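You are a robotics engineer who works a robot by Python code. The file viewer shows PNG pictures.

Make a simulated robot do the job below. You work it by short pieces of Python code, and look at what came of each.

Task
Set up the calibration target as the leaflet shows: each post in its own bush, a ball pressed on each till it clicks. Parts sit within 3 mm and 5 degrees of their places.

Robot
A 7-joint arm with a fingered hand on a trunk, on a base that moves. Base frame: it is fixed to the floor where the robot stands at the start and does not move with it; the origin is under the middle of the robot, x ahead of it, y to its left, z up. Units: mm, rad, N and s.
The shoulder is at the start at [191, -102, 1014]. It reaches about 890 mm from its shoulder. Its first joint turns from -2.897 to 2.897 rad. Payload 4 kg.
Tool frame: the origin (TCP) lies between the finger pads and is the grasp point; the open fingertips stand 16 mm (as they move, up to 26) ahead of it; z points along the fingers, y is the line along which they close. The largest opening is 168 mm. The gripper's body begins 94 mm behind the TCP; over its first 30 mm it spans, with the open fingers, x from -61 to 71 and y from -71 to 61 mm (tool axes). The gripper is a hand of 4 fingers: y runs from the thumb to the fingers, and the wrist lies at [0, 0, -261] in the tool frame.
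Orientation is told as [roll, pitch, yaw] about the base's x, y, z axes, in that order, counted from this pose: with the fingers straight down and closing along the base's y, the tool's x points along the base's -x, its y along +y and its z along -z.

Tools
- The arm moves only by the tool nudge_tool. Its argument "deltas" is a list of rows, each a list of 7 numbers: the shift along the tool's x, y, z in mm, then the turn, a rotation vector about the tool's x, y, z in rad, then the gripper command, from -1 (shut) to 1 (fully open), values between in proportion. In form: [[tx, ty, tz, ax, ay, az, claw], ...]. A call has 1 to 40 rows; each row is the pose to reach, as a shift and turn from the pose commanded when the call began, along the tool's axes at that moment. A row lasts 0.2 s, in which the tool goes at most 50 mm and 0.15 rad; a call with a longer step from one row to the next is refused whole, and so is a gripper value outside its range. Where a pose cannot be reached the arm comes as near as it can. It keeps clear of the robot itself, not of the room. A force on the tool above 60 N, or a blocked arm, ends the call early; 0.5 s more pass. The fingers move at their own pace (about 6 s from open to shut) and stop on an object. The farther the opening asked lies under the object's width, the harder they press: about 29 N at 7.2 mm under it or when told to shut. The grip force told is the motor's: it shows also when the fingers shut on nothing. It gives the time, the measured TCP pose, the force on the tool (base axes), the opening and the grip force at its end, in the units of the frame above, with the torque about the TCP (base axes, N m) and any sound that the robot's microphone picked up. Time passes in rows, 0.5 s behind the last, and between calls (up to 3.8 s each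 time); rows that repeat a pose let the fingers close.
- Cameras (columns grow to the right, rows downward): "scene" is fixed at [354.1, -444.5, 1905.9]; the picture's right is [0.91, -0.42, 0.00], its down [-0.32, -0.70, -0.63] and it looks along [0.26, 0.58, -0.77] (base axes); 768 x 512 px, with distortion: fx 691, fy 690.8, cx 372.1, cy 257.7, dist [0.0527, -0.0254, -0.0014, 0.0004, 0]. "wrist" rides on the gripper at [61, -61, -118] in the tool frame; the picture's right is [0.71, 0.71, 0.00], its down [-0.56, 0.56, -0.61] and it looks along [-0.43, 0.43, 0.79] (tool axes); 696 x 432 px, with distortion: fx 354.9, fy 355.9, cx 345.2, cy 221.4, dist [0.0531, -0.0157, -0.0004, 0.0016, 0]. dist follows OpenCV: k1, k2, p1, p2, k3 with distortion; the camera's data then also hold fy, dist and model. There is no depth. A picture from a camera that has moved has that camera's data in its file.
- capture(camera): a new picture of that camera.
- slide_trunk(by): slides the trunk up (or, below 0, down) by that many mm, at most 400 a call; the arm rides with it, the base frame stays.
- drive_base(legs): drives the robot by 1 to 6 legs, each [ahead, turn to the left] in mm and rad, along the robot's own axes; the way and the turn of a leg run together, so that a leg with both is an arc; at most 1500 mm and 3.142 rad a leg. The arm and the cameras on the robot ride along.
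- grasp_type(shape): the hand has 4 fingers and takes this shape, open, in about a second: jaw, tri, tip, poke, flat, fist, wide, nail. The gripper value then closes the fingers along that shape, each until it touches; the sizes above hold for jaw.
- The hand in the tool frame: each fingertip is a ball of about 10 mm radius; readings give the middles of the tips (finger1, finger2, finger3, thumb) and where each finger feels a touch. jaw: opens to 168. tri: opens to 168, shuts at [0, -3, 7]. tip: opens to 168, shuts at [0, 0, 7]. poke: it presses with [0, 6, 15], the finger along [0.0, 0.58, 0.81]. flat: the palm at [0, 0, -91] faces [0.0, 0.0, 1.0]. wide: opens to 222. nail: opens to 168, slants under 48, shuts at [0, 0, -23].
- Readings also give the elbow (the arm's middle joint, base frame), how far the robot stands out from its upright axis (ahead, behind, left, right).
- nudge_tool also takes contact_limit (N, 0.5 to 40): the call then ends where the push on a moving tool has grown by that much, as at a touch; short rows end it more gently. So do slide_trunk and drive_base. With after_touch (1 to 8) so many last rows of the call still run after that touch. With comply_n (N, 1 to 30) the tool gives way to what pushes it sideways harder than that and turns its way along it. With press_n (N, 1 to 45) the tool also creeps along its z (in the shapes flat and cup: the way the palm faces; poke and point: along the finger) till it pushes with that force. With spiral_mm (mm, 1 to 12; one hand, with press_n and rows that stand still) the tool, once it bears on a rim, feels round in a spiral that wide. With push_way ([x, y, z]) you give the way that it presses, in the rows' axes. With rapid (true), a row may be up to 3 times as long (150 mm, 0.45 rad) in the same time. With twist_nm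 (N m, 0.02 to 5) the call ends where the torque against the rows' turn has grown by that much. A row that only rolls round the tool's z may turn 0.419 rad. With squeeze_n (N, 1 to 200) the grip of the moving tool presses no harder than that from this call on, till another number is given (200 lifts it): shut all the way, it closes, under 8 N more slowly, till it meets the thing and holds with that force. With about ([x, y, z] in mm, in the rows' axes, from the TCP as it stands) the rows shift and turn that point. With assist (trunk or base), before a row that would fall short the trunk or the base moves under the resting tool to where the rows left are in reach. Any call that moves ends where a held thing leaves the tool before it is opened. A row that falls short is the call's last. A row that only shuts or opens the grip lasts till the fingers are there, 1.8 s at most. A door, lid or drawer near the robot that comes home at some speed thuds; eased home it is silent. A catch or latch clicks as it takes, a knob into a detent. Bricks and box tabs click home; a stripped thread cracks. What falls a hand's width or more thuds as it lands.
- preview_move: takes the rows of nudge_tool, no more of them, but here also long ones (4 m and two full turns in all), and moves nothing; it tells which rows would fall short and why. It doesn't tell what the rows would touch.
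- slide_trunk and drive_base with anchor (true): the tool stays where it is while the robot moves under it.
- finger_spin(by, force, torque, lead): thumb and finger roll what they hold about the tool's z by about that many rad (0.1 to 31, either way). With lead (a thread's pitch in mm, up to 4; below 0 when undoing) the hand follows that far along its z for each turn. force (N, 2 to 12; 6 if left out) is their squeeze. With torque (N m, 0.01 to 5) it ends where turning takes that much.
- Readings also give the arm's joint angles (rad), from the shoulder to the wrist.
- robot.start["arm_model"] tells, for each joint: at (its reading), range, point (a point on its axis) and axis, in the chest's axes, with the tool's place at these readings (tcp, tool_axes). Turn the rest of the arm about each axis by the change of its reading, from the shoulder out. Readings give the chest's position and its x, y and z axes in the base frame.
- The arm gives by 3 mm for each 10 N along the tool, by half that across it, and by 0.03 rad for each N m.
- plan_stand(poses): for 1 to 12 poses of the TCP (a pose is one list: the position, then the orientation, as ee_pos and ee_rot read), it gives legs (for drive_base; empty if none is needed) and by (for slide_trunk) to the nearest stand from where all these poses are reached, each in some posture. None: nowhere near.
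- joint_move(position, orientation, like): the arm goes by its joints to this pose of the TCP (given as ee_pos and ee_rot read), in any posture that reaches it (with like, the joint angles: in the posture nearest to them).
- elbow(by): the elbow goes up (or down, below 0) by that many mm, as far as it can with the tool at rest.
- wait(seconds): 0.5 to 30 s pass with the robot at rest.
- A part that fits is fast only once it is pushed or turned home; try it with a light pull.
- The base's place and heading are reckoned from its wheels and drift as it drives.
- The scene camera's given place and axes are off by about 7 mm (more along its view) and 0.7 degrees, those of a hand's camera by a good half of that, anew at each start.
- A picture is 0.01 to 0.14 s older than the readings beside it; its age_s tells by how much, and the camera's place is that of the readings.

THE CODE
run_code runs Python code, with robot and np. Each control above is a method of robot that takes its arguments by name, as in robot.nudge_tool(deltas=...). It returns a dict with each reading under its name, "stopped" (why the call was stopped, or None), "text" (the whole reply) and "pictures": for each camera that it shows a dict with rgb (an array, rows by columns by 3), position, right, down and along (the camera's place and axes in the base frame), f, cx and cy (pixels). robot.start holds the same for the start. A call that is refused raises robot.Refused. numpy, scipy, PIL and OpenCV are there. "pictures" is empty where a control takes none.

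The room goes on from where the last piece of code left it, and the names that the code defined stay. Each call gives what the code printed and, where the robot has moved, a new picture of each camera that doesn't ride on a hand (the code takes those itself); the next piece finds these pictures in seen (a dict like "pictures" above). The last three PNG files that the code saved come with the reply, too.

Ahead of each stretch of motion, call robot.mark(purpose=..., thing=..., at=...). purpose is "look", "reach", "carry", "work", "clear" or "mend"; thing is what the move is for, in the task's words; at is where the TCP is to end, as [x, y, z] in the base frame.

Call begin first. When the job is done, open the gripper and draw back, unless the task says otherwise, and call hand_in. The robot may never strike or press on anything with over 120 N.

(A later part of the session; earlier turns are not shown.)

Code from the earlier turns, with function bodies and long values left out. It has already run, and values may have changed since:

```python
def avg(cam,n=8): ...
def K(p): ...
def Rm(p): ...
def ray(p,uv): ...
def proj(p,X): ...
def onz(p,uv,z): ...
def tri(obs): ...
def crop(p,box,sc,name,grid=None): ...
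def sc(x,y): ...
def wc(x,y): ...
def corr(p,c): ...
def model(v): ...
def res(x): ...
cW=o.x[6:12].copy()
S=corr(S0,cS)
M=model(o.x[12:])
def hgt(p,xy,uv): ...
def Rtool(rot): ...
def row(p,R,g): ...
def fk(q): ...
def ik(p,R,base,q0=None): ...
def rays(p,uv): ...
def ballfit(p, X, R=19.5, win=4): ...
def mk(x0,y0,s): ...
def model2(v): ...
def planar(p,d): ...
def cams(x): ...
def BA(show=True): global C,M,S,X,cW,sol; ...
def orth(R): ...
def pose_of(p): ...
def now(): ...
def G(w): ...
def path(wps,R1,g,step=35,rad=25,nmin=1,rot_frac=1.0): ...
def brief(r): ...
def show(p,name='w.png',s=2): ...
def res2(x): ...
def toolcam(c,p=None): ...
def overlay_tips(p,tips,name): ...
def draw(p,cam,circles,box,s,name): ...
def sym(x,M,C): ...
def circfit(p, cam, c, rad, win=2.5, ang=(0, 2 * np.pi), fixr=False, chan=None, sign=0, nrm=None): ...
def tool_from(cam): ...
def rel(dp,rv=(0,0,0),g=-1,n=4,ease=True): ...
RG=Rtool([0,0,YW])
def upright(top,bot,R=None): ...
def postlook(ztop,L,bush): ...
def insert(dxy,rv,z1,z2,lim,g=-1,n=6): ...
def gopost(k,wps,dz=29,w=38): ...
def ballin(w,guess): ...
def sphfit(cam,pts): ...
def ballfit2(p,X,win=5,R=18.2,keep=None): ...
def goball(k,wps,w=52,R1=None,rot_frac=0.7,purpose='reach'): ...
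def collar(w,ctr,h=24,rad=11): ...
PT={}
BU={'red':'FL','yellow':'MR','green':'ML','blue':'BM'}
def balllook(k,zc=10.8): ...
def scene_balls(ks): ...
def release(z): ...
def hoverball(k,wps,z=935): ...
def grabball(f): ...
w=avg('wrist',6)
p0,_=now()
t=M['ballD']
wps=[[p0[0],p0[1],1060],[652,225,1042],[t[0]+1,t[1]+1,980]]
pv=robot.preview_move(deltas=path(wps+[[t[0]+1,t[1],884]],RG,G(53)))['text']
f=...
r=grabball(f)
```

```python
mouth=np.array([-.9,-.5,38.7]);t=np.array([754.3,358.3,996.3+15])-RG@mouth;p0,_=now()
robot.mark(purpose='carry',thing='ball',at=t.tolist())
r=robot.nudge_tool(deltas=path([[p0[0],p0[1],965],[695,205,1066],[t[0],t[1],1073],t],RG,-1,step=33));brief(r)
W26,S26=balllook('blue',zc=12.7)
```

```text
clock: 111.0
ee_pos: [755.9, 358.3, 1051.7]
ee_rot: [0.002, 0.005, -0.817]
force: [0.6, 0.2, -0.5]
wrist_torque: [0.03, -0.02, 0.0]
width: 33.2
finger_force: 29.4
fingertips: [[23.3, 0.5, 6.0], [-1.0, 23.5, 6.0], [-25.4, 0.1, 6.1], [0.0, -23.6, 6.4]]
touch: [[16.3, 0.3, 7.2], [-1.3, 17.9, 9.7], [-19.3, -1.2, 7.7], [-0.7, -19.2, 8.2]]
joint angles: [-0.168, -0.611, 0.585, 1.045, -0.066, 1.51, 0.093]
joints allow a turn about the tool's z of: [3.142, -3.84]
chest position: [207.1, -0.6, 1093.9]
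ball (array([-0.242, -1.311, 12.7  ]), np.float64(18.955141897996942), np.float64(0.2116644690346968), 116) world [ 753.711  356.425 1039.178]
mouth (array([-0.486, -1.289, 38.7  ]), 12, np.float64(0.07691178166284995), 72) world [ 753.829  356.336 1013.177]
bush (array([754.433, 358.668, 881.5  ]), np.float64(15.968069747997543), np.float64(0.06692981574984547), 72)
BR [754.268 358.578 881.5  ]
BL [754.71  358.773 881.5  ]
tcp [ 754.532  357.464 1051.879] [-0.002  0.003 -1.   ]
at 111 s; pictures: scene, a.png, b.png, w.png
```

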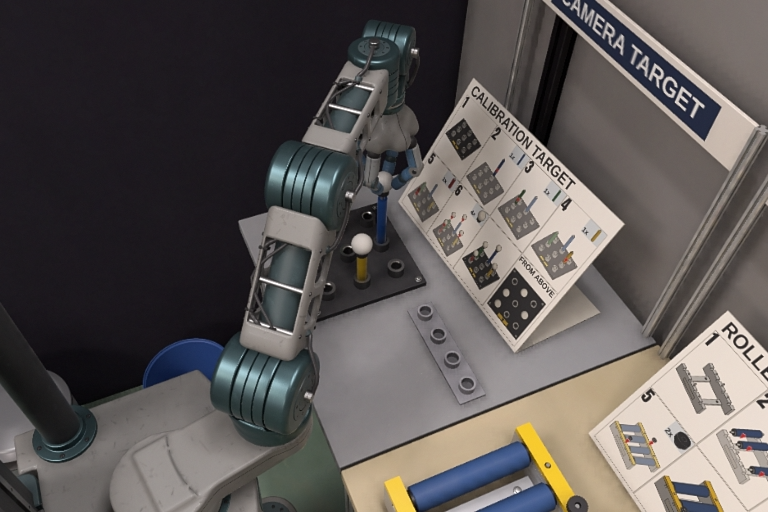

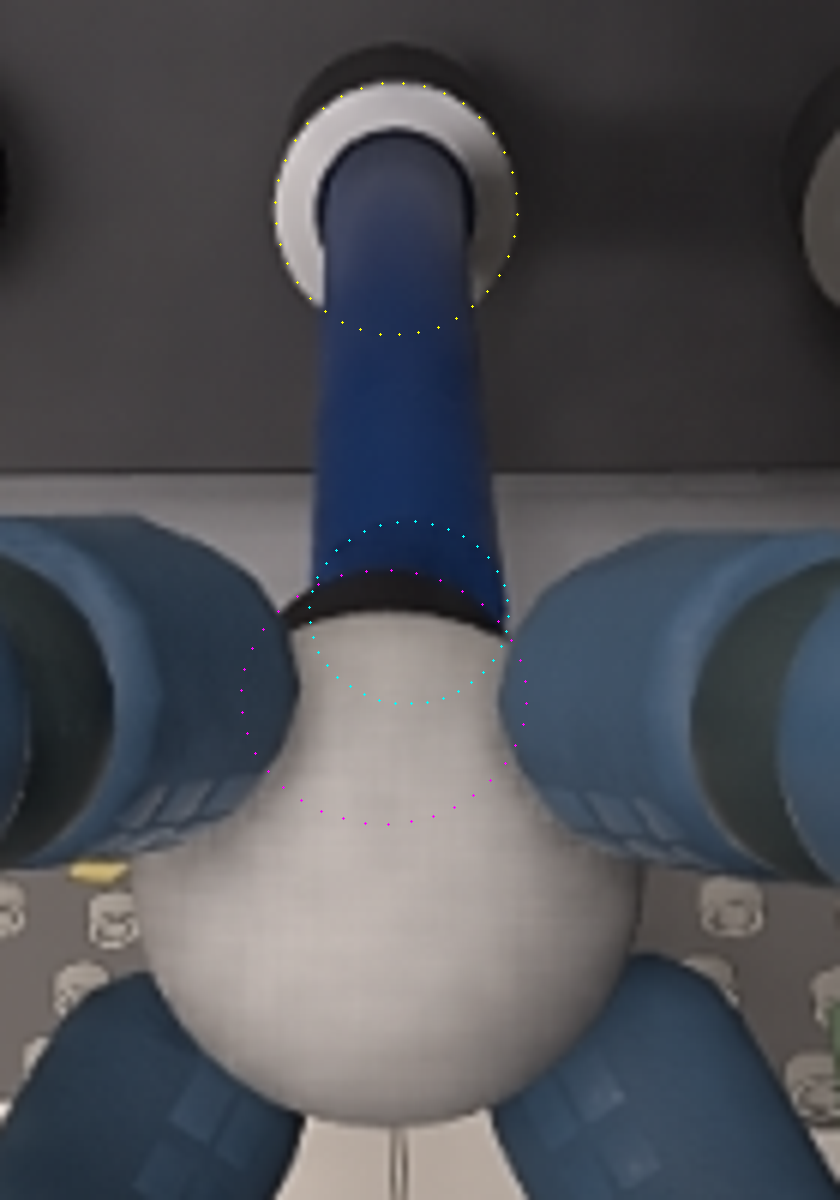

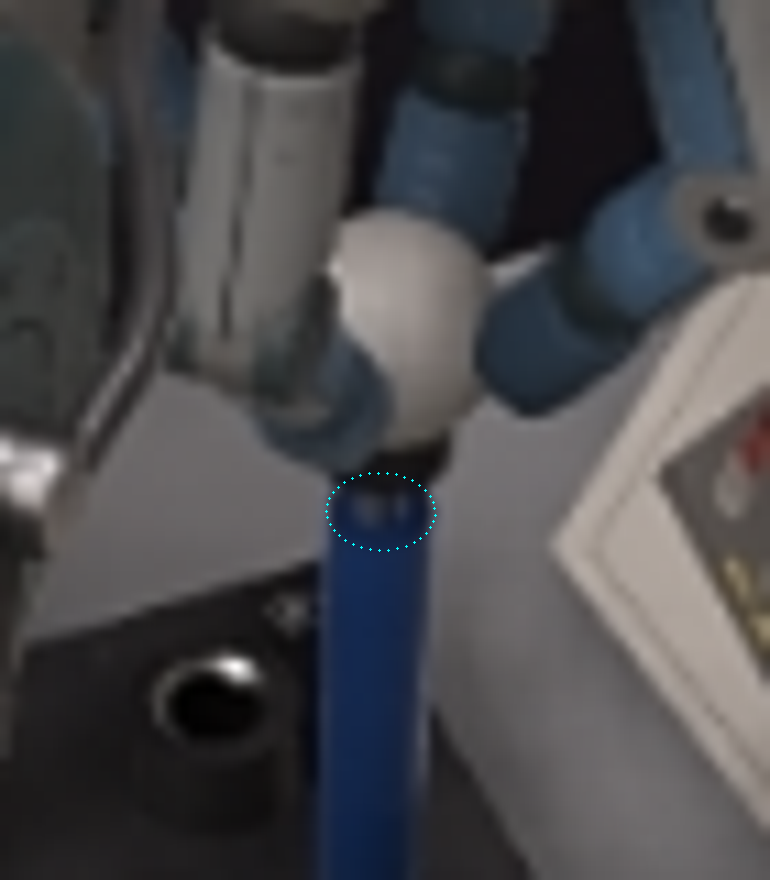

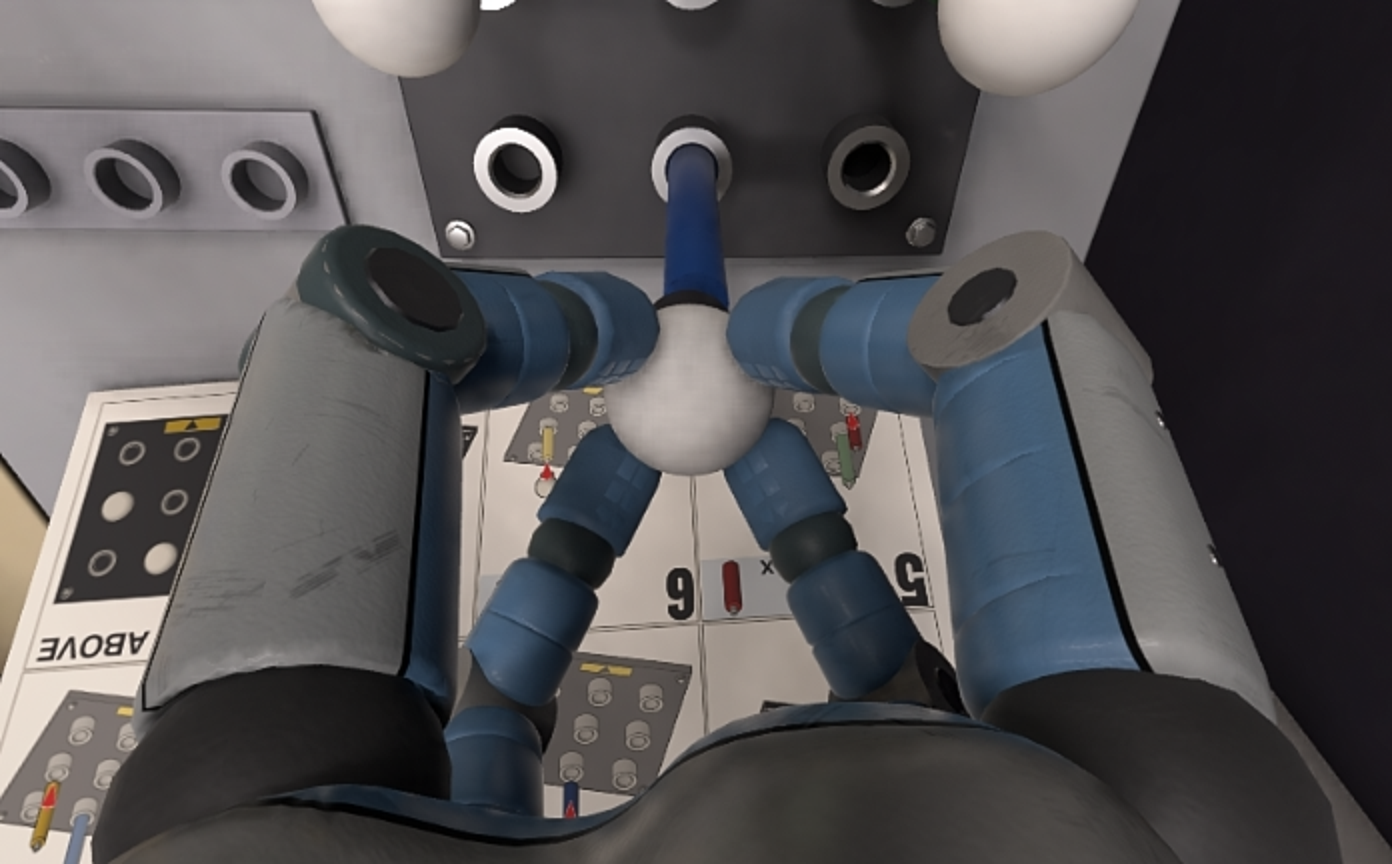

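```python
robot.mark(purpose='work',thing='ball',at=[755,360,1035])
r=insert([0.4,2.2],[0,0,0],4.5,27,10,n=5);brief(r)
w=avg('wrist',6);print(pose_of(w)[0],ballfit2(toolcam(cW,w),np.array([-.2,-1.3,12.7]),win=7,R=19)[:4]);crop(w,(280,50,420,250),5,'a.png')
crop(avg('scene',6),(348,155,418,235),10,'b.png')
```

```text
clock: 113.2
ee_pos: [755.9, 360.7, 1034.4]
ee_rot: [0.002, 0.005, -0.817]
force: [0.5, 0.2, 1.6]
wrist_torque: [0.0, -0.02, -0.03]
width: 33.2
finger_force: 29.2
fingertips: [[23.3, 0.5, 6.0], [-1.0, 23.5, 6.0], [-25.4, 0.1, 6.1], [0.0, -23.6, 6.4]]
touch: [[17.2, 0.0, 7.7], [-1.0, 18.5, 9.3], [-18.8, -1.1, 6.9], [-1.3, -18.2, 7.9]]
joint angles: [-0.155, -0.634, 0.6, 1.079, -0.031, 1.461, 0.07]
joints allow a turn about the tool's z of: [3.142, -4.014]
chest position: [207.1, -0.6, 1093.9]
heard: snap
stopped in row 8: the force on the tool changed by as much as was asked; the commanded pose now lies on the row's line, as far along as the tool got
[ 757.495  360.219 1036.197] (array([-0.253, -1.376, 12.7  ]), np.float64(18.929782400744344), np.float64(0.17741000915060734), 117)
at 113 s; pictures: scene, a.png, b.png
```

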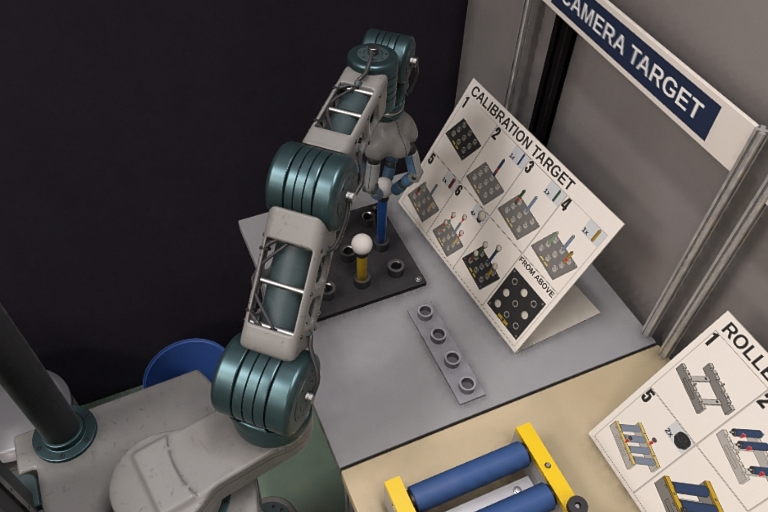

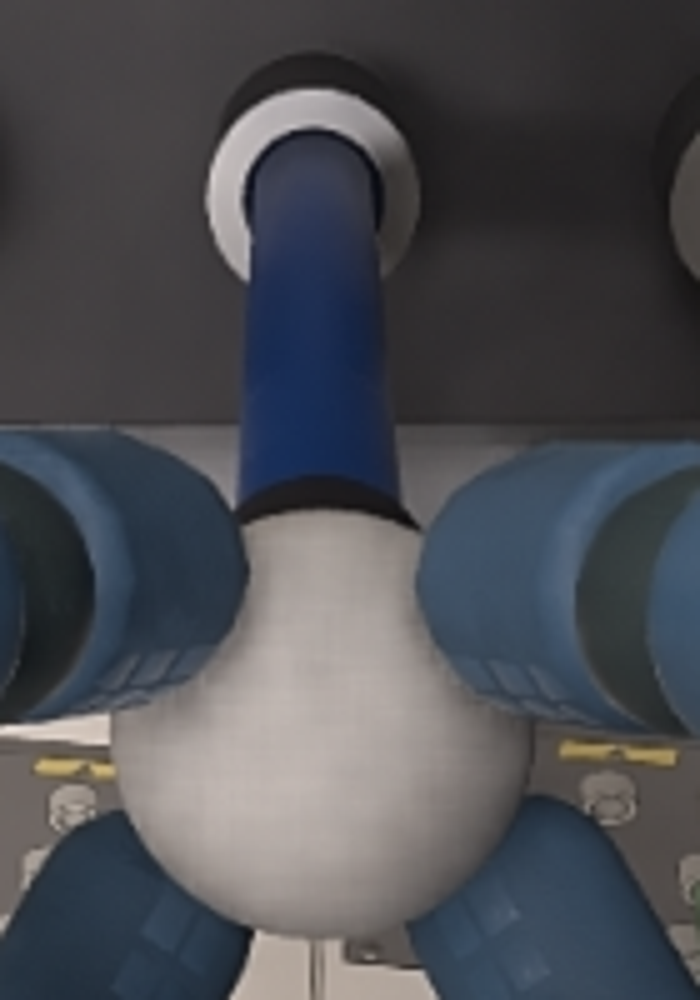

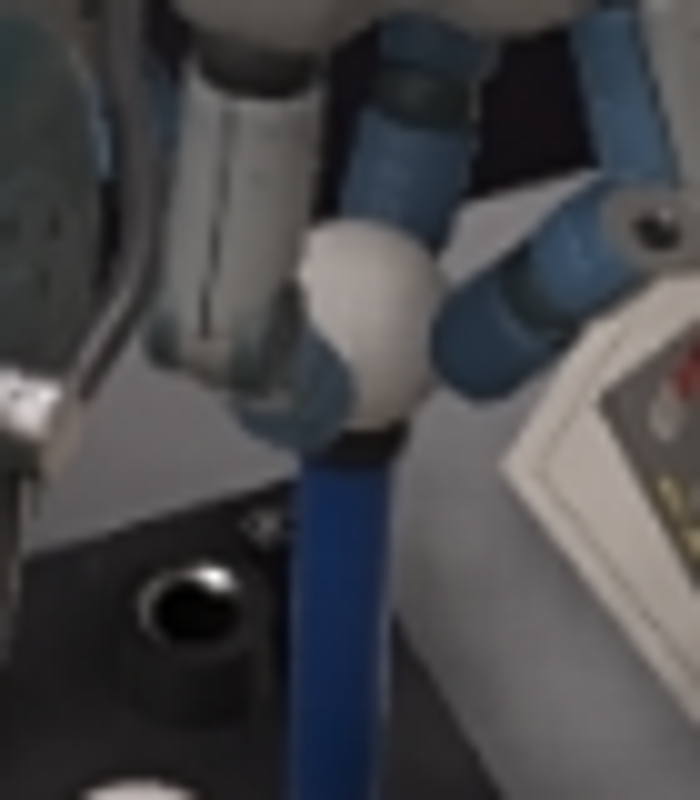

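```python
p0,_=now();wps=[[p0[0]-1,p0[1],1088],[560,355,1150]]
pv=robot.preview_move(deltas=path(wps,RG,G(53),rad=15))['text'];print(pv)
release(1088)
assert 'every row' in pv
robot.mark(purpose='clear',thing='calibration target',at=wps[-1])
r=robot.nudge_tool(deltas=path(wps,RG,lambda s:G(53) if s<45 else G(100),rad=15,step=30));brief(r)
Wf=avg('wrist',8);Sf=avg('scene',8);show(Wf);crop(Sf,(260,150,440,330),6,'a.png')
Sn=dict(S);Sn['rgb']=Sf['rgb'];c=corr(Wf,cW)
for k in BU:
    e=np.r_[M[BU[k]][:2],PT[k][2]+26]
    try:
        u=ballfit(Sn,e,19)[0];print(k,e,'scene px off',u-proj(S,e)[0],'wrist',ballfit2(c,e,win=5,R=19)[:4])
    except Exception as ex: print(k,'no fit')
```

```text
every row is in reach
fingertips at the last pose, as now bent (base frame): [[543.0, 372.0, 1141.0], [575.0, 371.0, 1141.0], [576.0, 337.0, 1141.0], [541.0, 339.0, 1141.0]]
open [0.2, -0.8, 0.4] 53.0 0.0
clock: 117.3
ee_pos: [559.9, 354.8, 1147.2]
ee_rot: [0.004, -0.002, -0.808]
force: [-0.5, 0.7, 0.7]
wrist_torque: [-0.01, 0.02, -0.01]
width: 99.9
finger_force: 0.1
fingertips: [[58.5, -0.3, 6.2], [-0.2, 58.6, 7.2], [-60.7, 0.2, 6.8], [-0.3, -58.6, 7.0]]
joint angles: [-0.216, -0.955, 0.101, 1.396, -0.037, 1.642, 0.449]
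joints allow a turn about the tool's z of: [2.618, -3.491]
chest position: [207.0, -0.6, 1094.0]
red [615.449 430.981 947.3  ] scene px off [-1.035 -1.147] wrist (array([616.253, 432.925, 947.3  ]), np.float64(18.81264452817283), np.float64(0.1813967433494978), 180)
yellow [682.355 289.983 972.3  ] scene px off [-0.158 -0.737] wrist (array([682.467, 291.888, 972.3  ]), np.float64(18.797795234127324), np.float64(0.09865166059455961), 180)
green [685.23  429.543 997.3  ] scene px off [ 0.06  -0.521] wrist (array([685.893, 430.428, 997.3  ]), np.float64(18.571680134788025), np.float64(0.26109172663878233), 180)
blue [ 753.572  358.326 1022.3  ] scene px off [-0.344 -0.509] wrist (array([ 753.356,  359.777, 1022.3  ]), np.float64(18.767670397298875), np.float64(0.20063479877410614), 179)
at 117 s; pictures: scene, w.png, a.png
```

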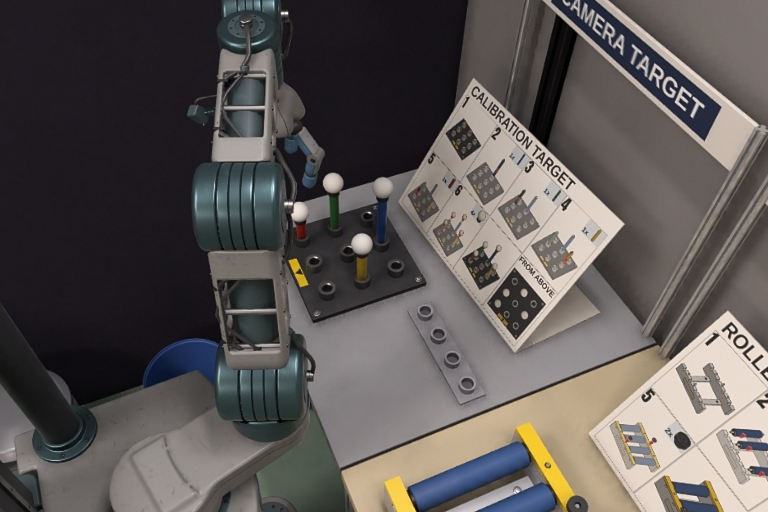

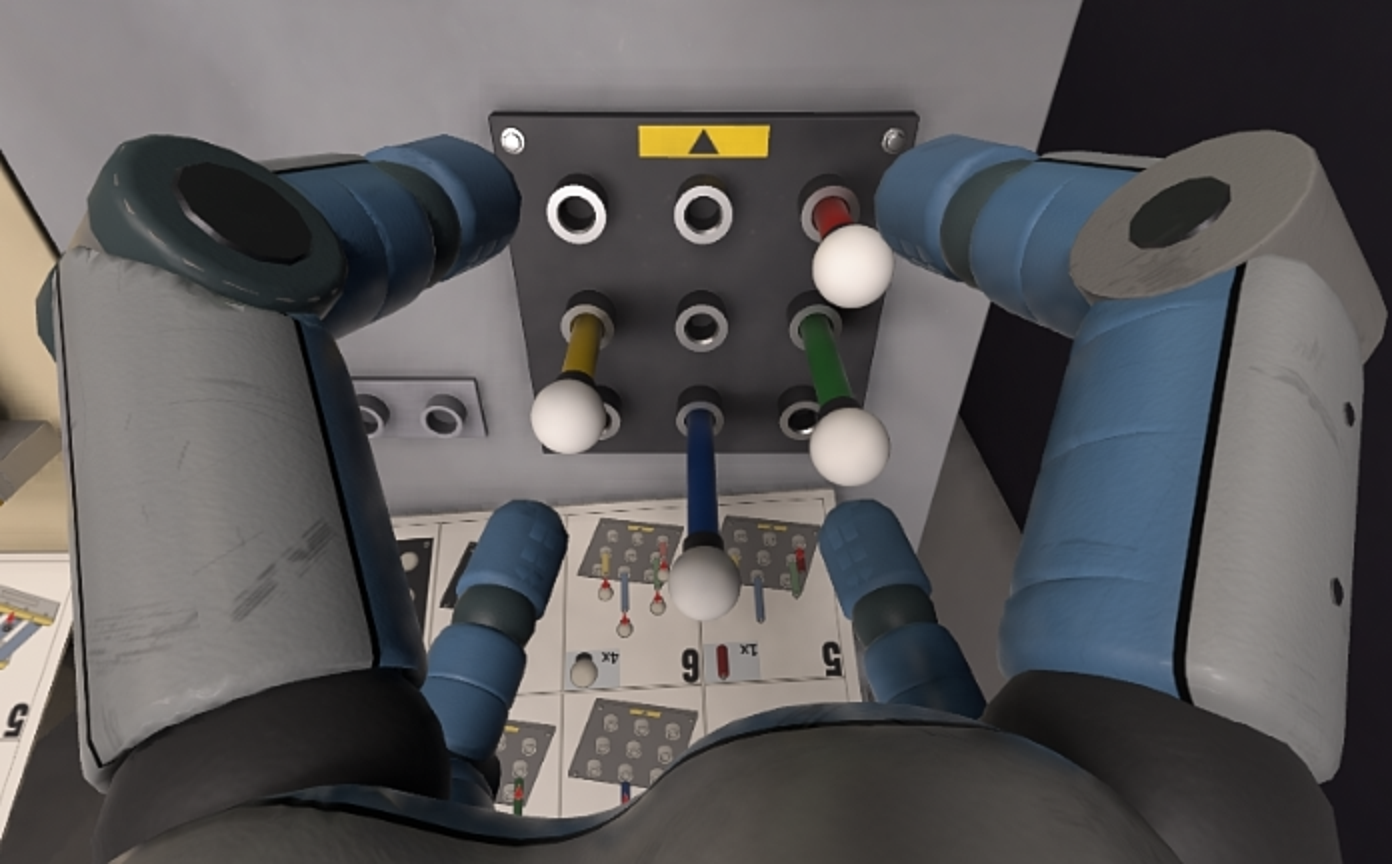

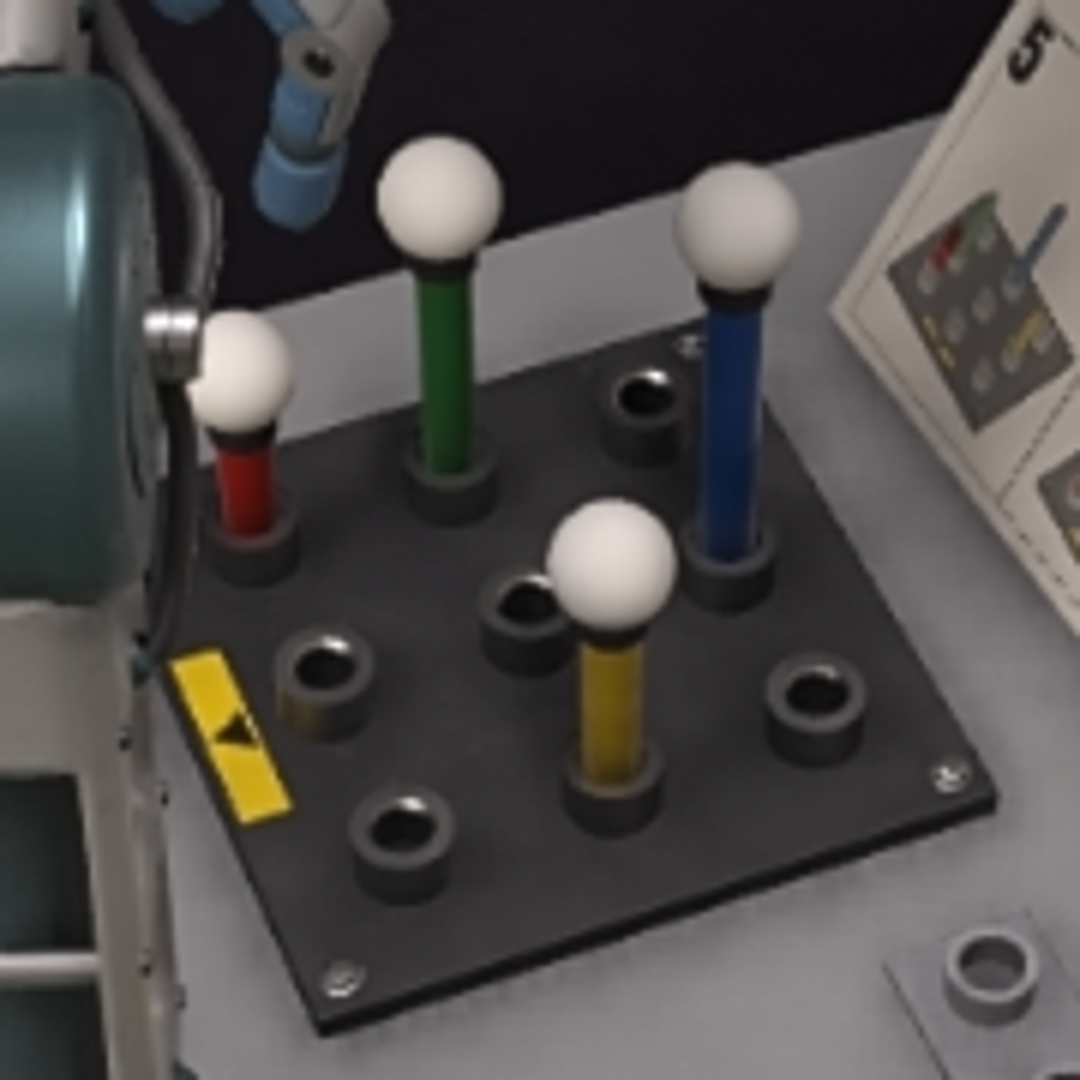

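Request:
hand_in()

```text
Handed in.
```

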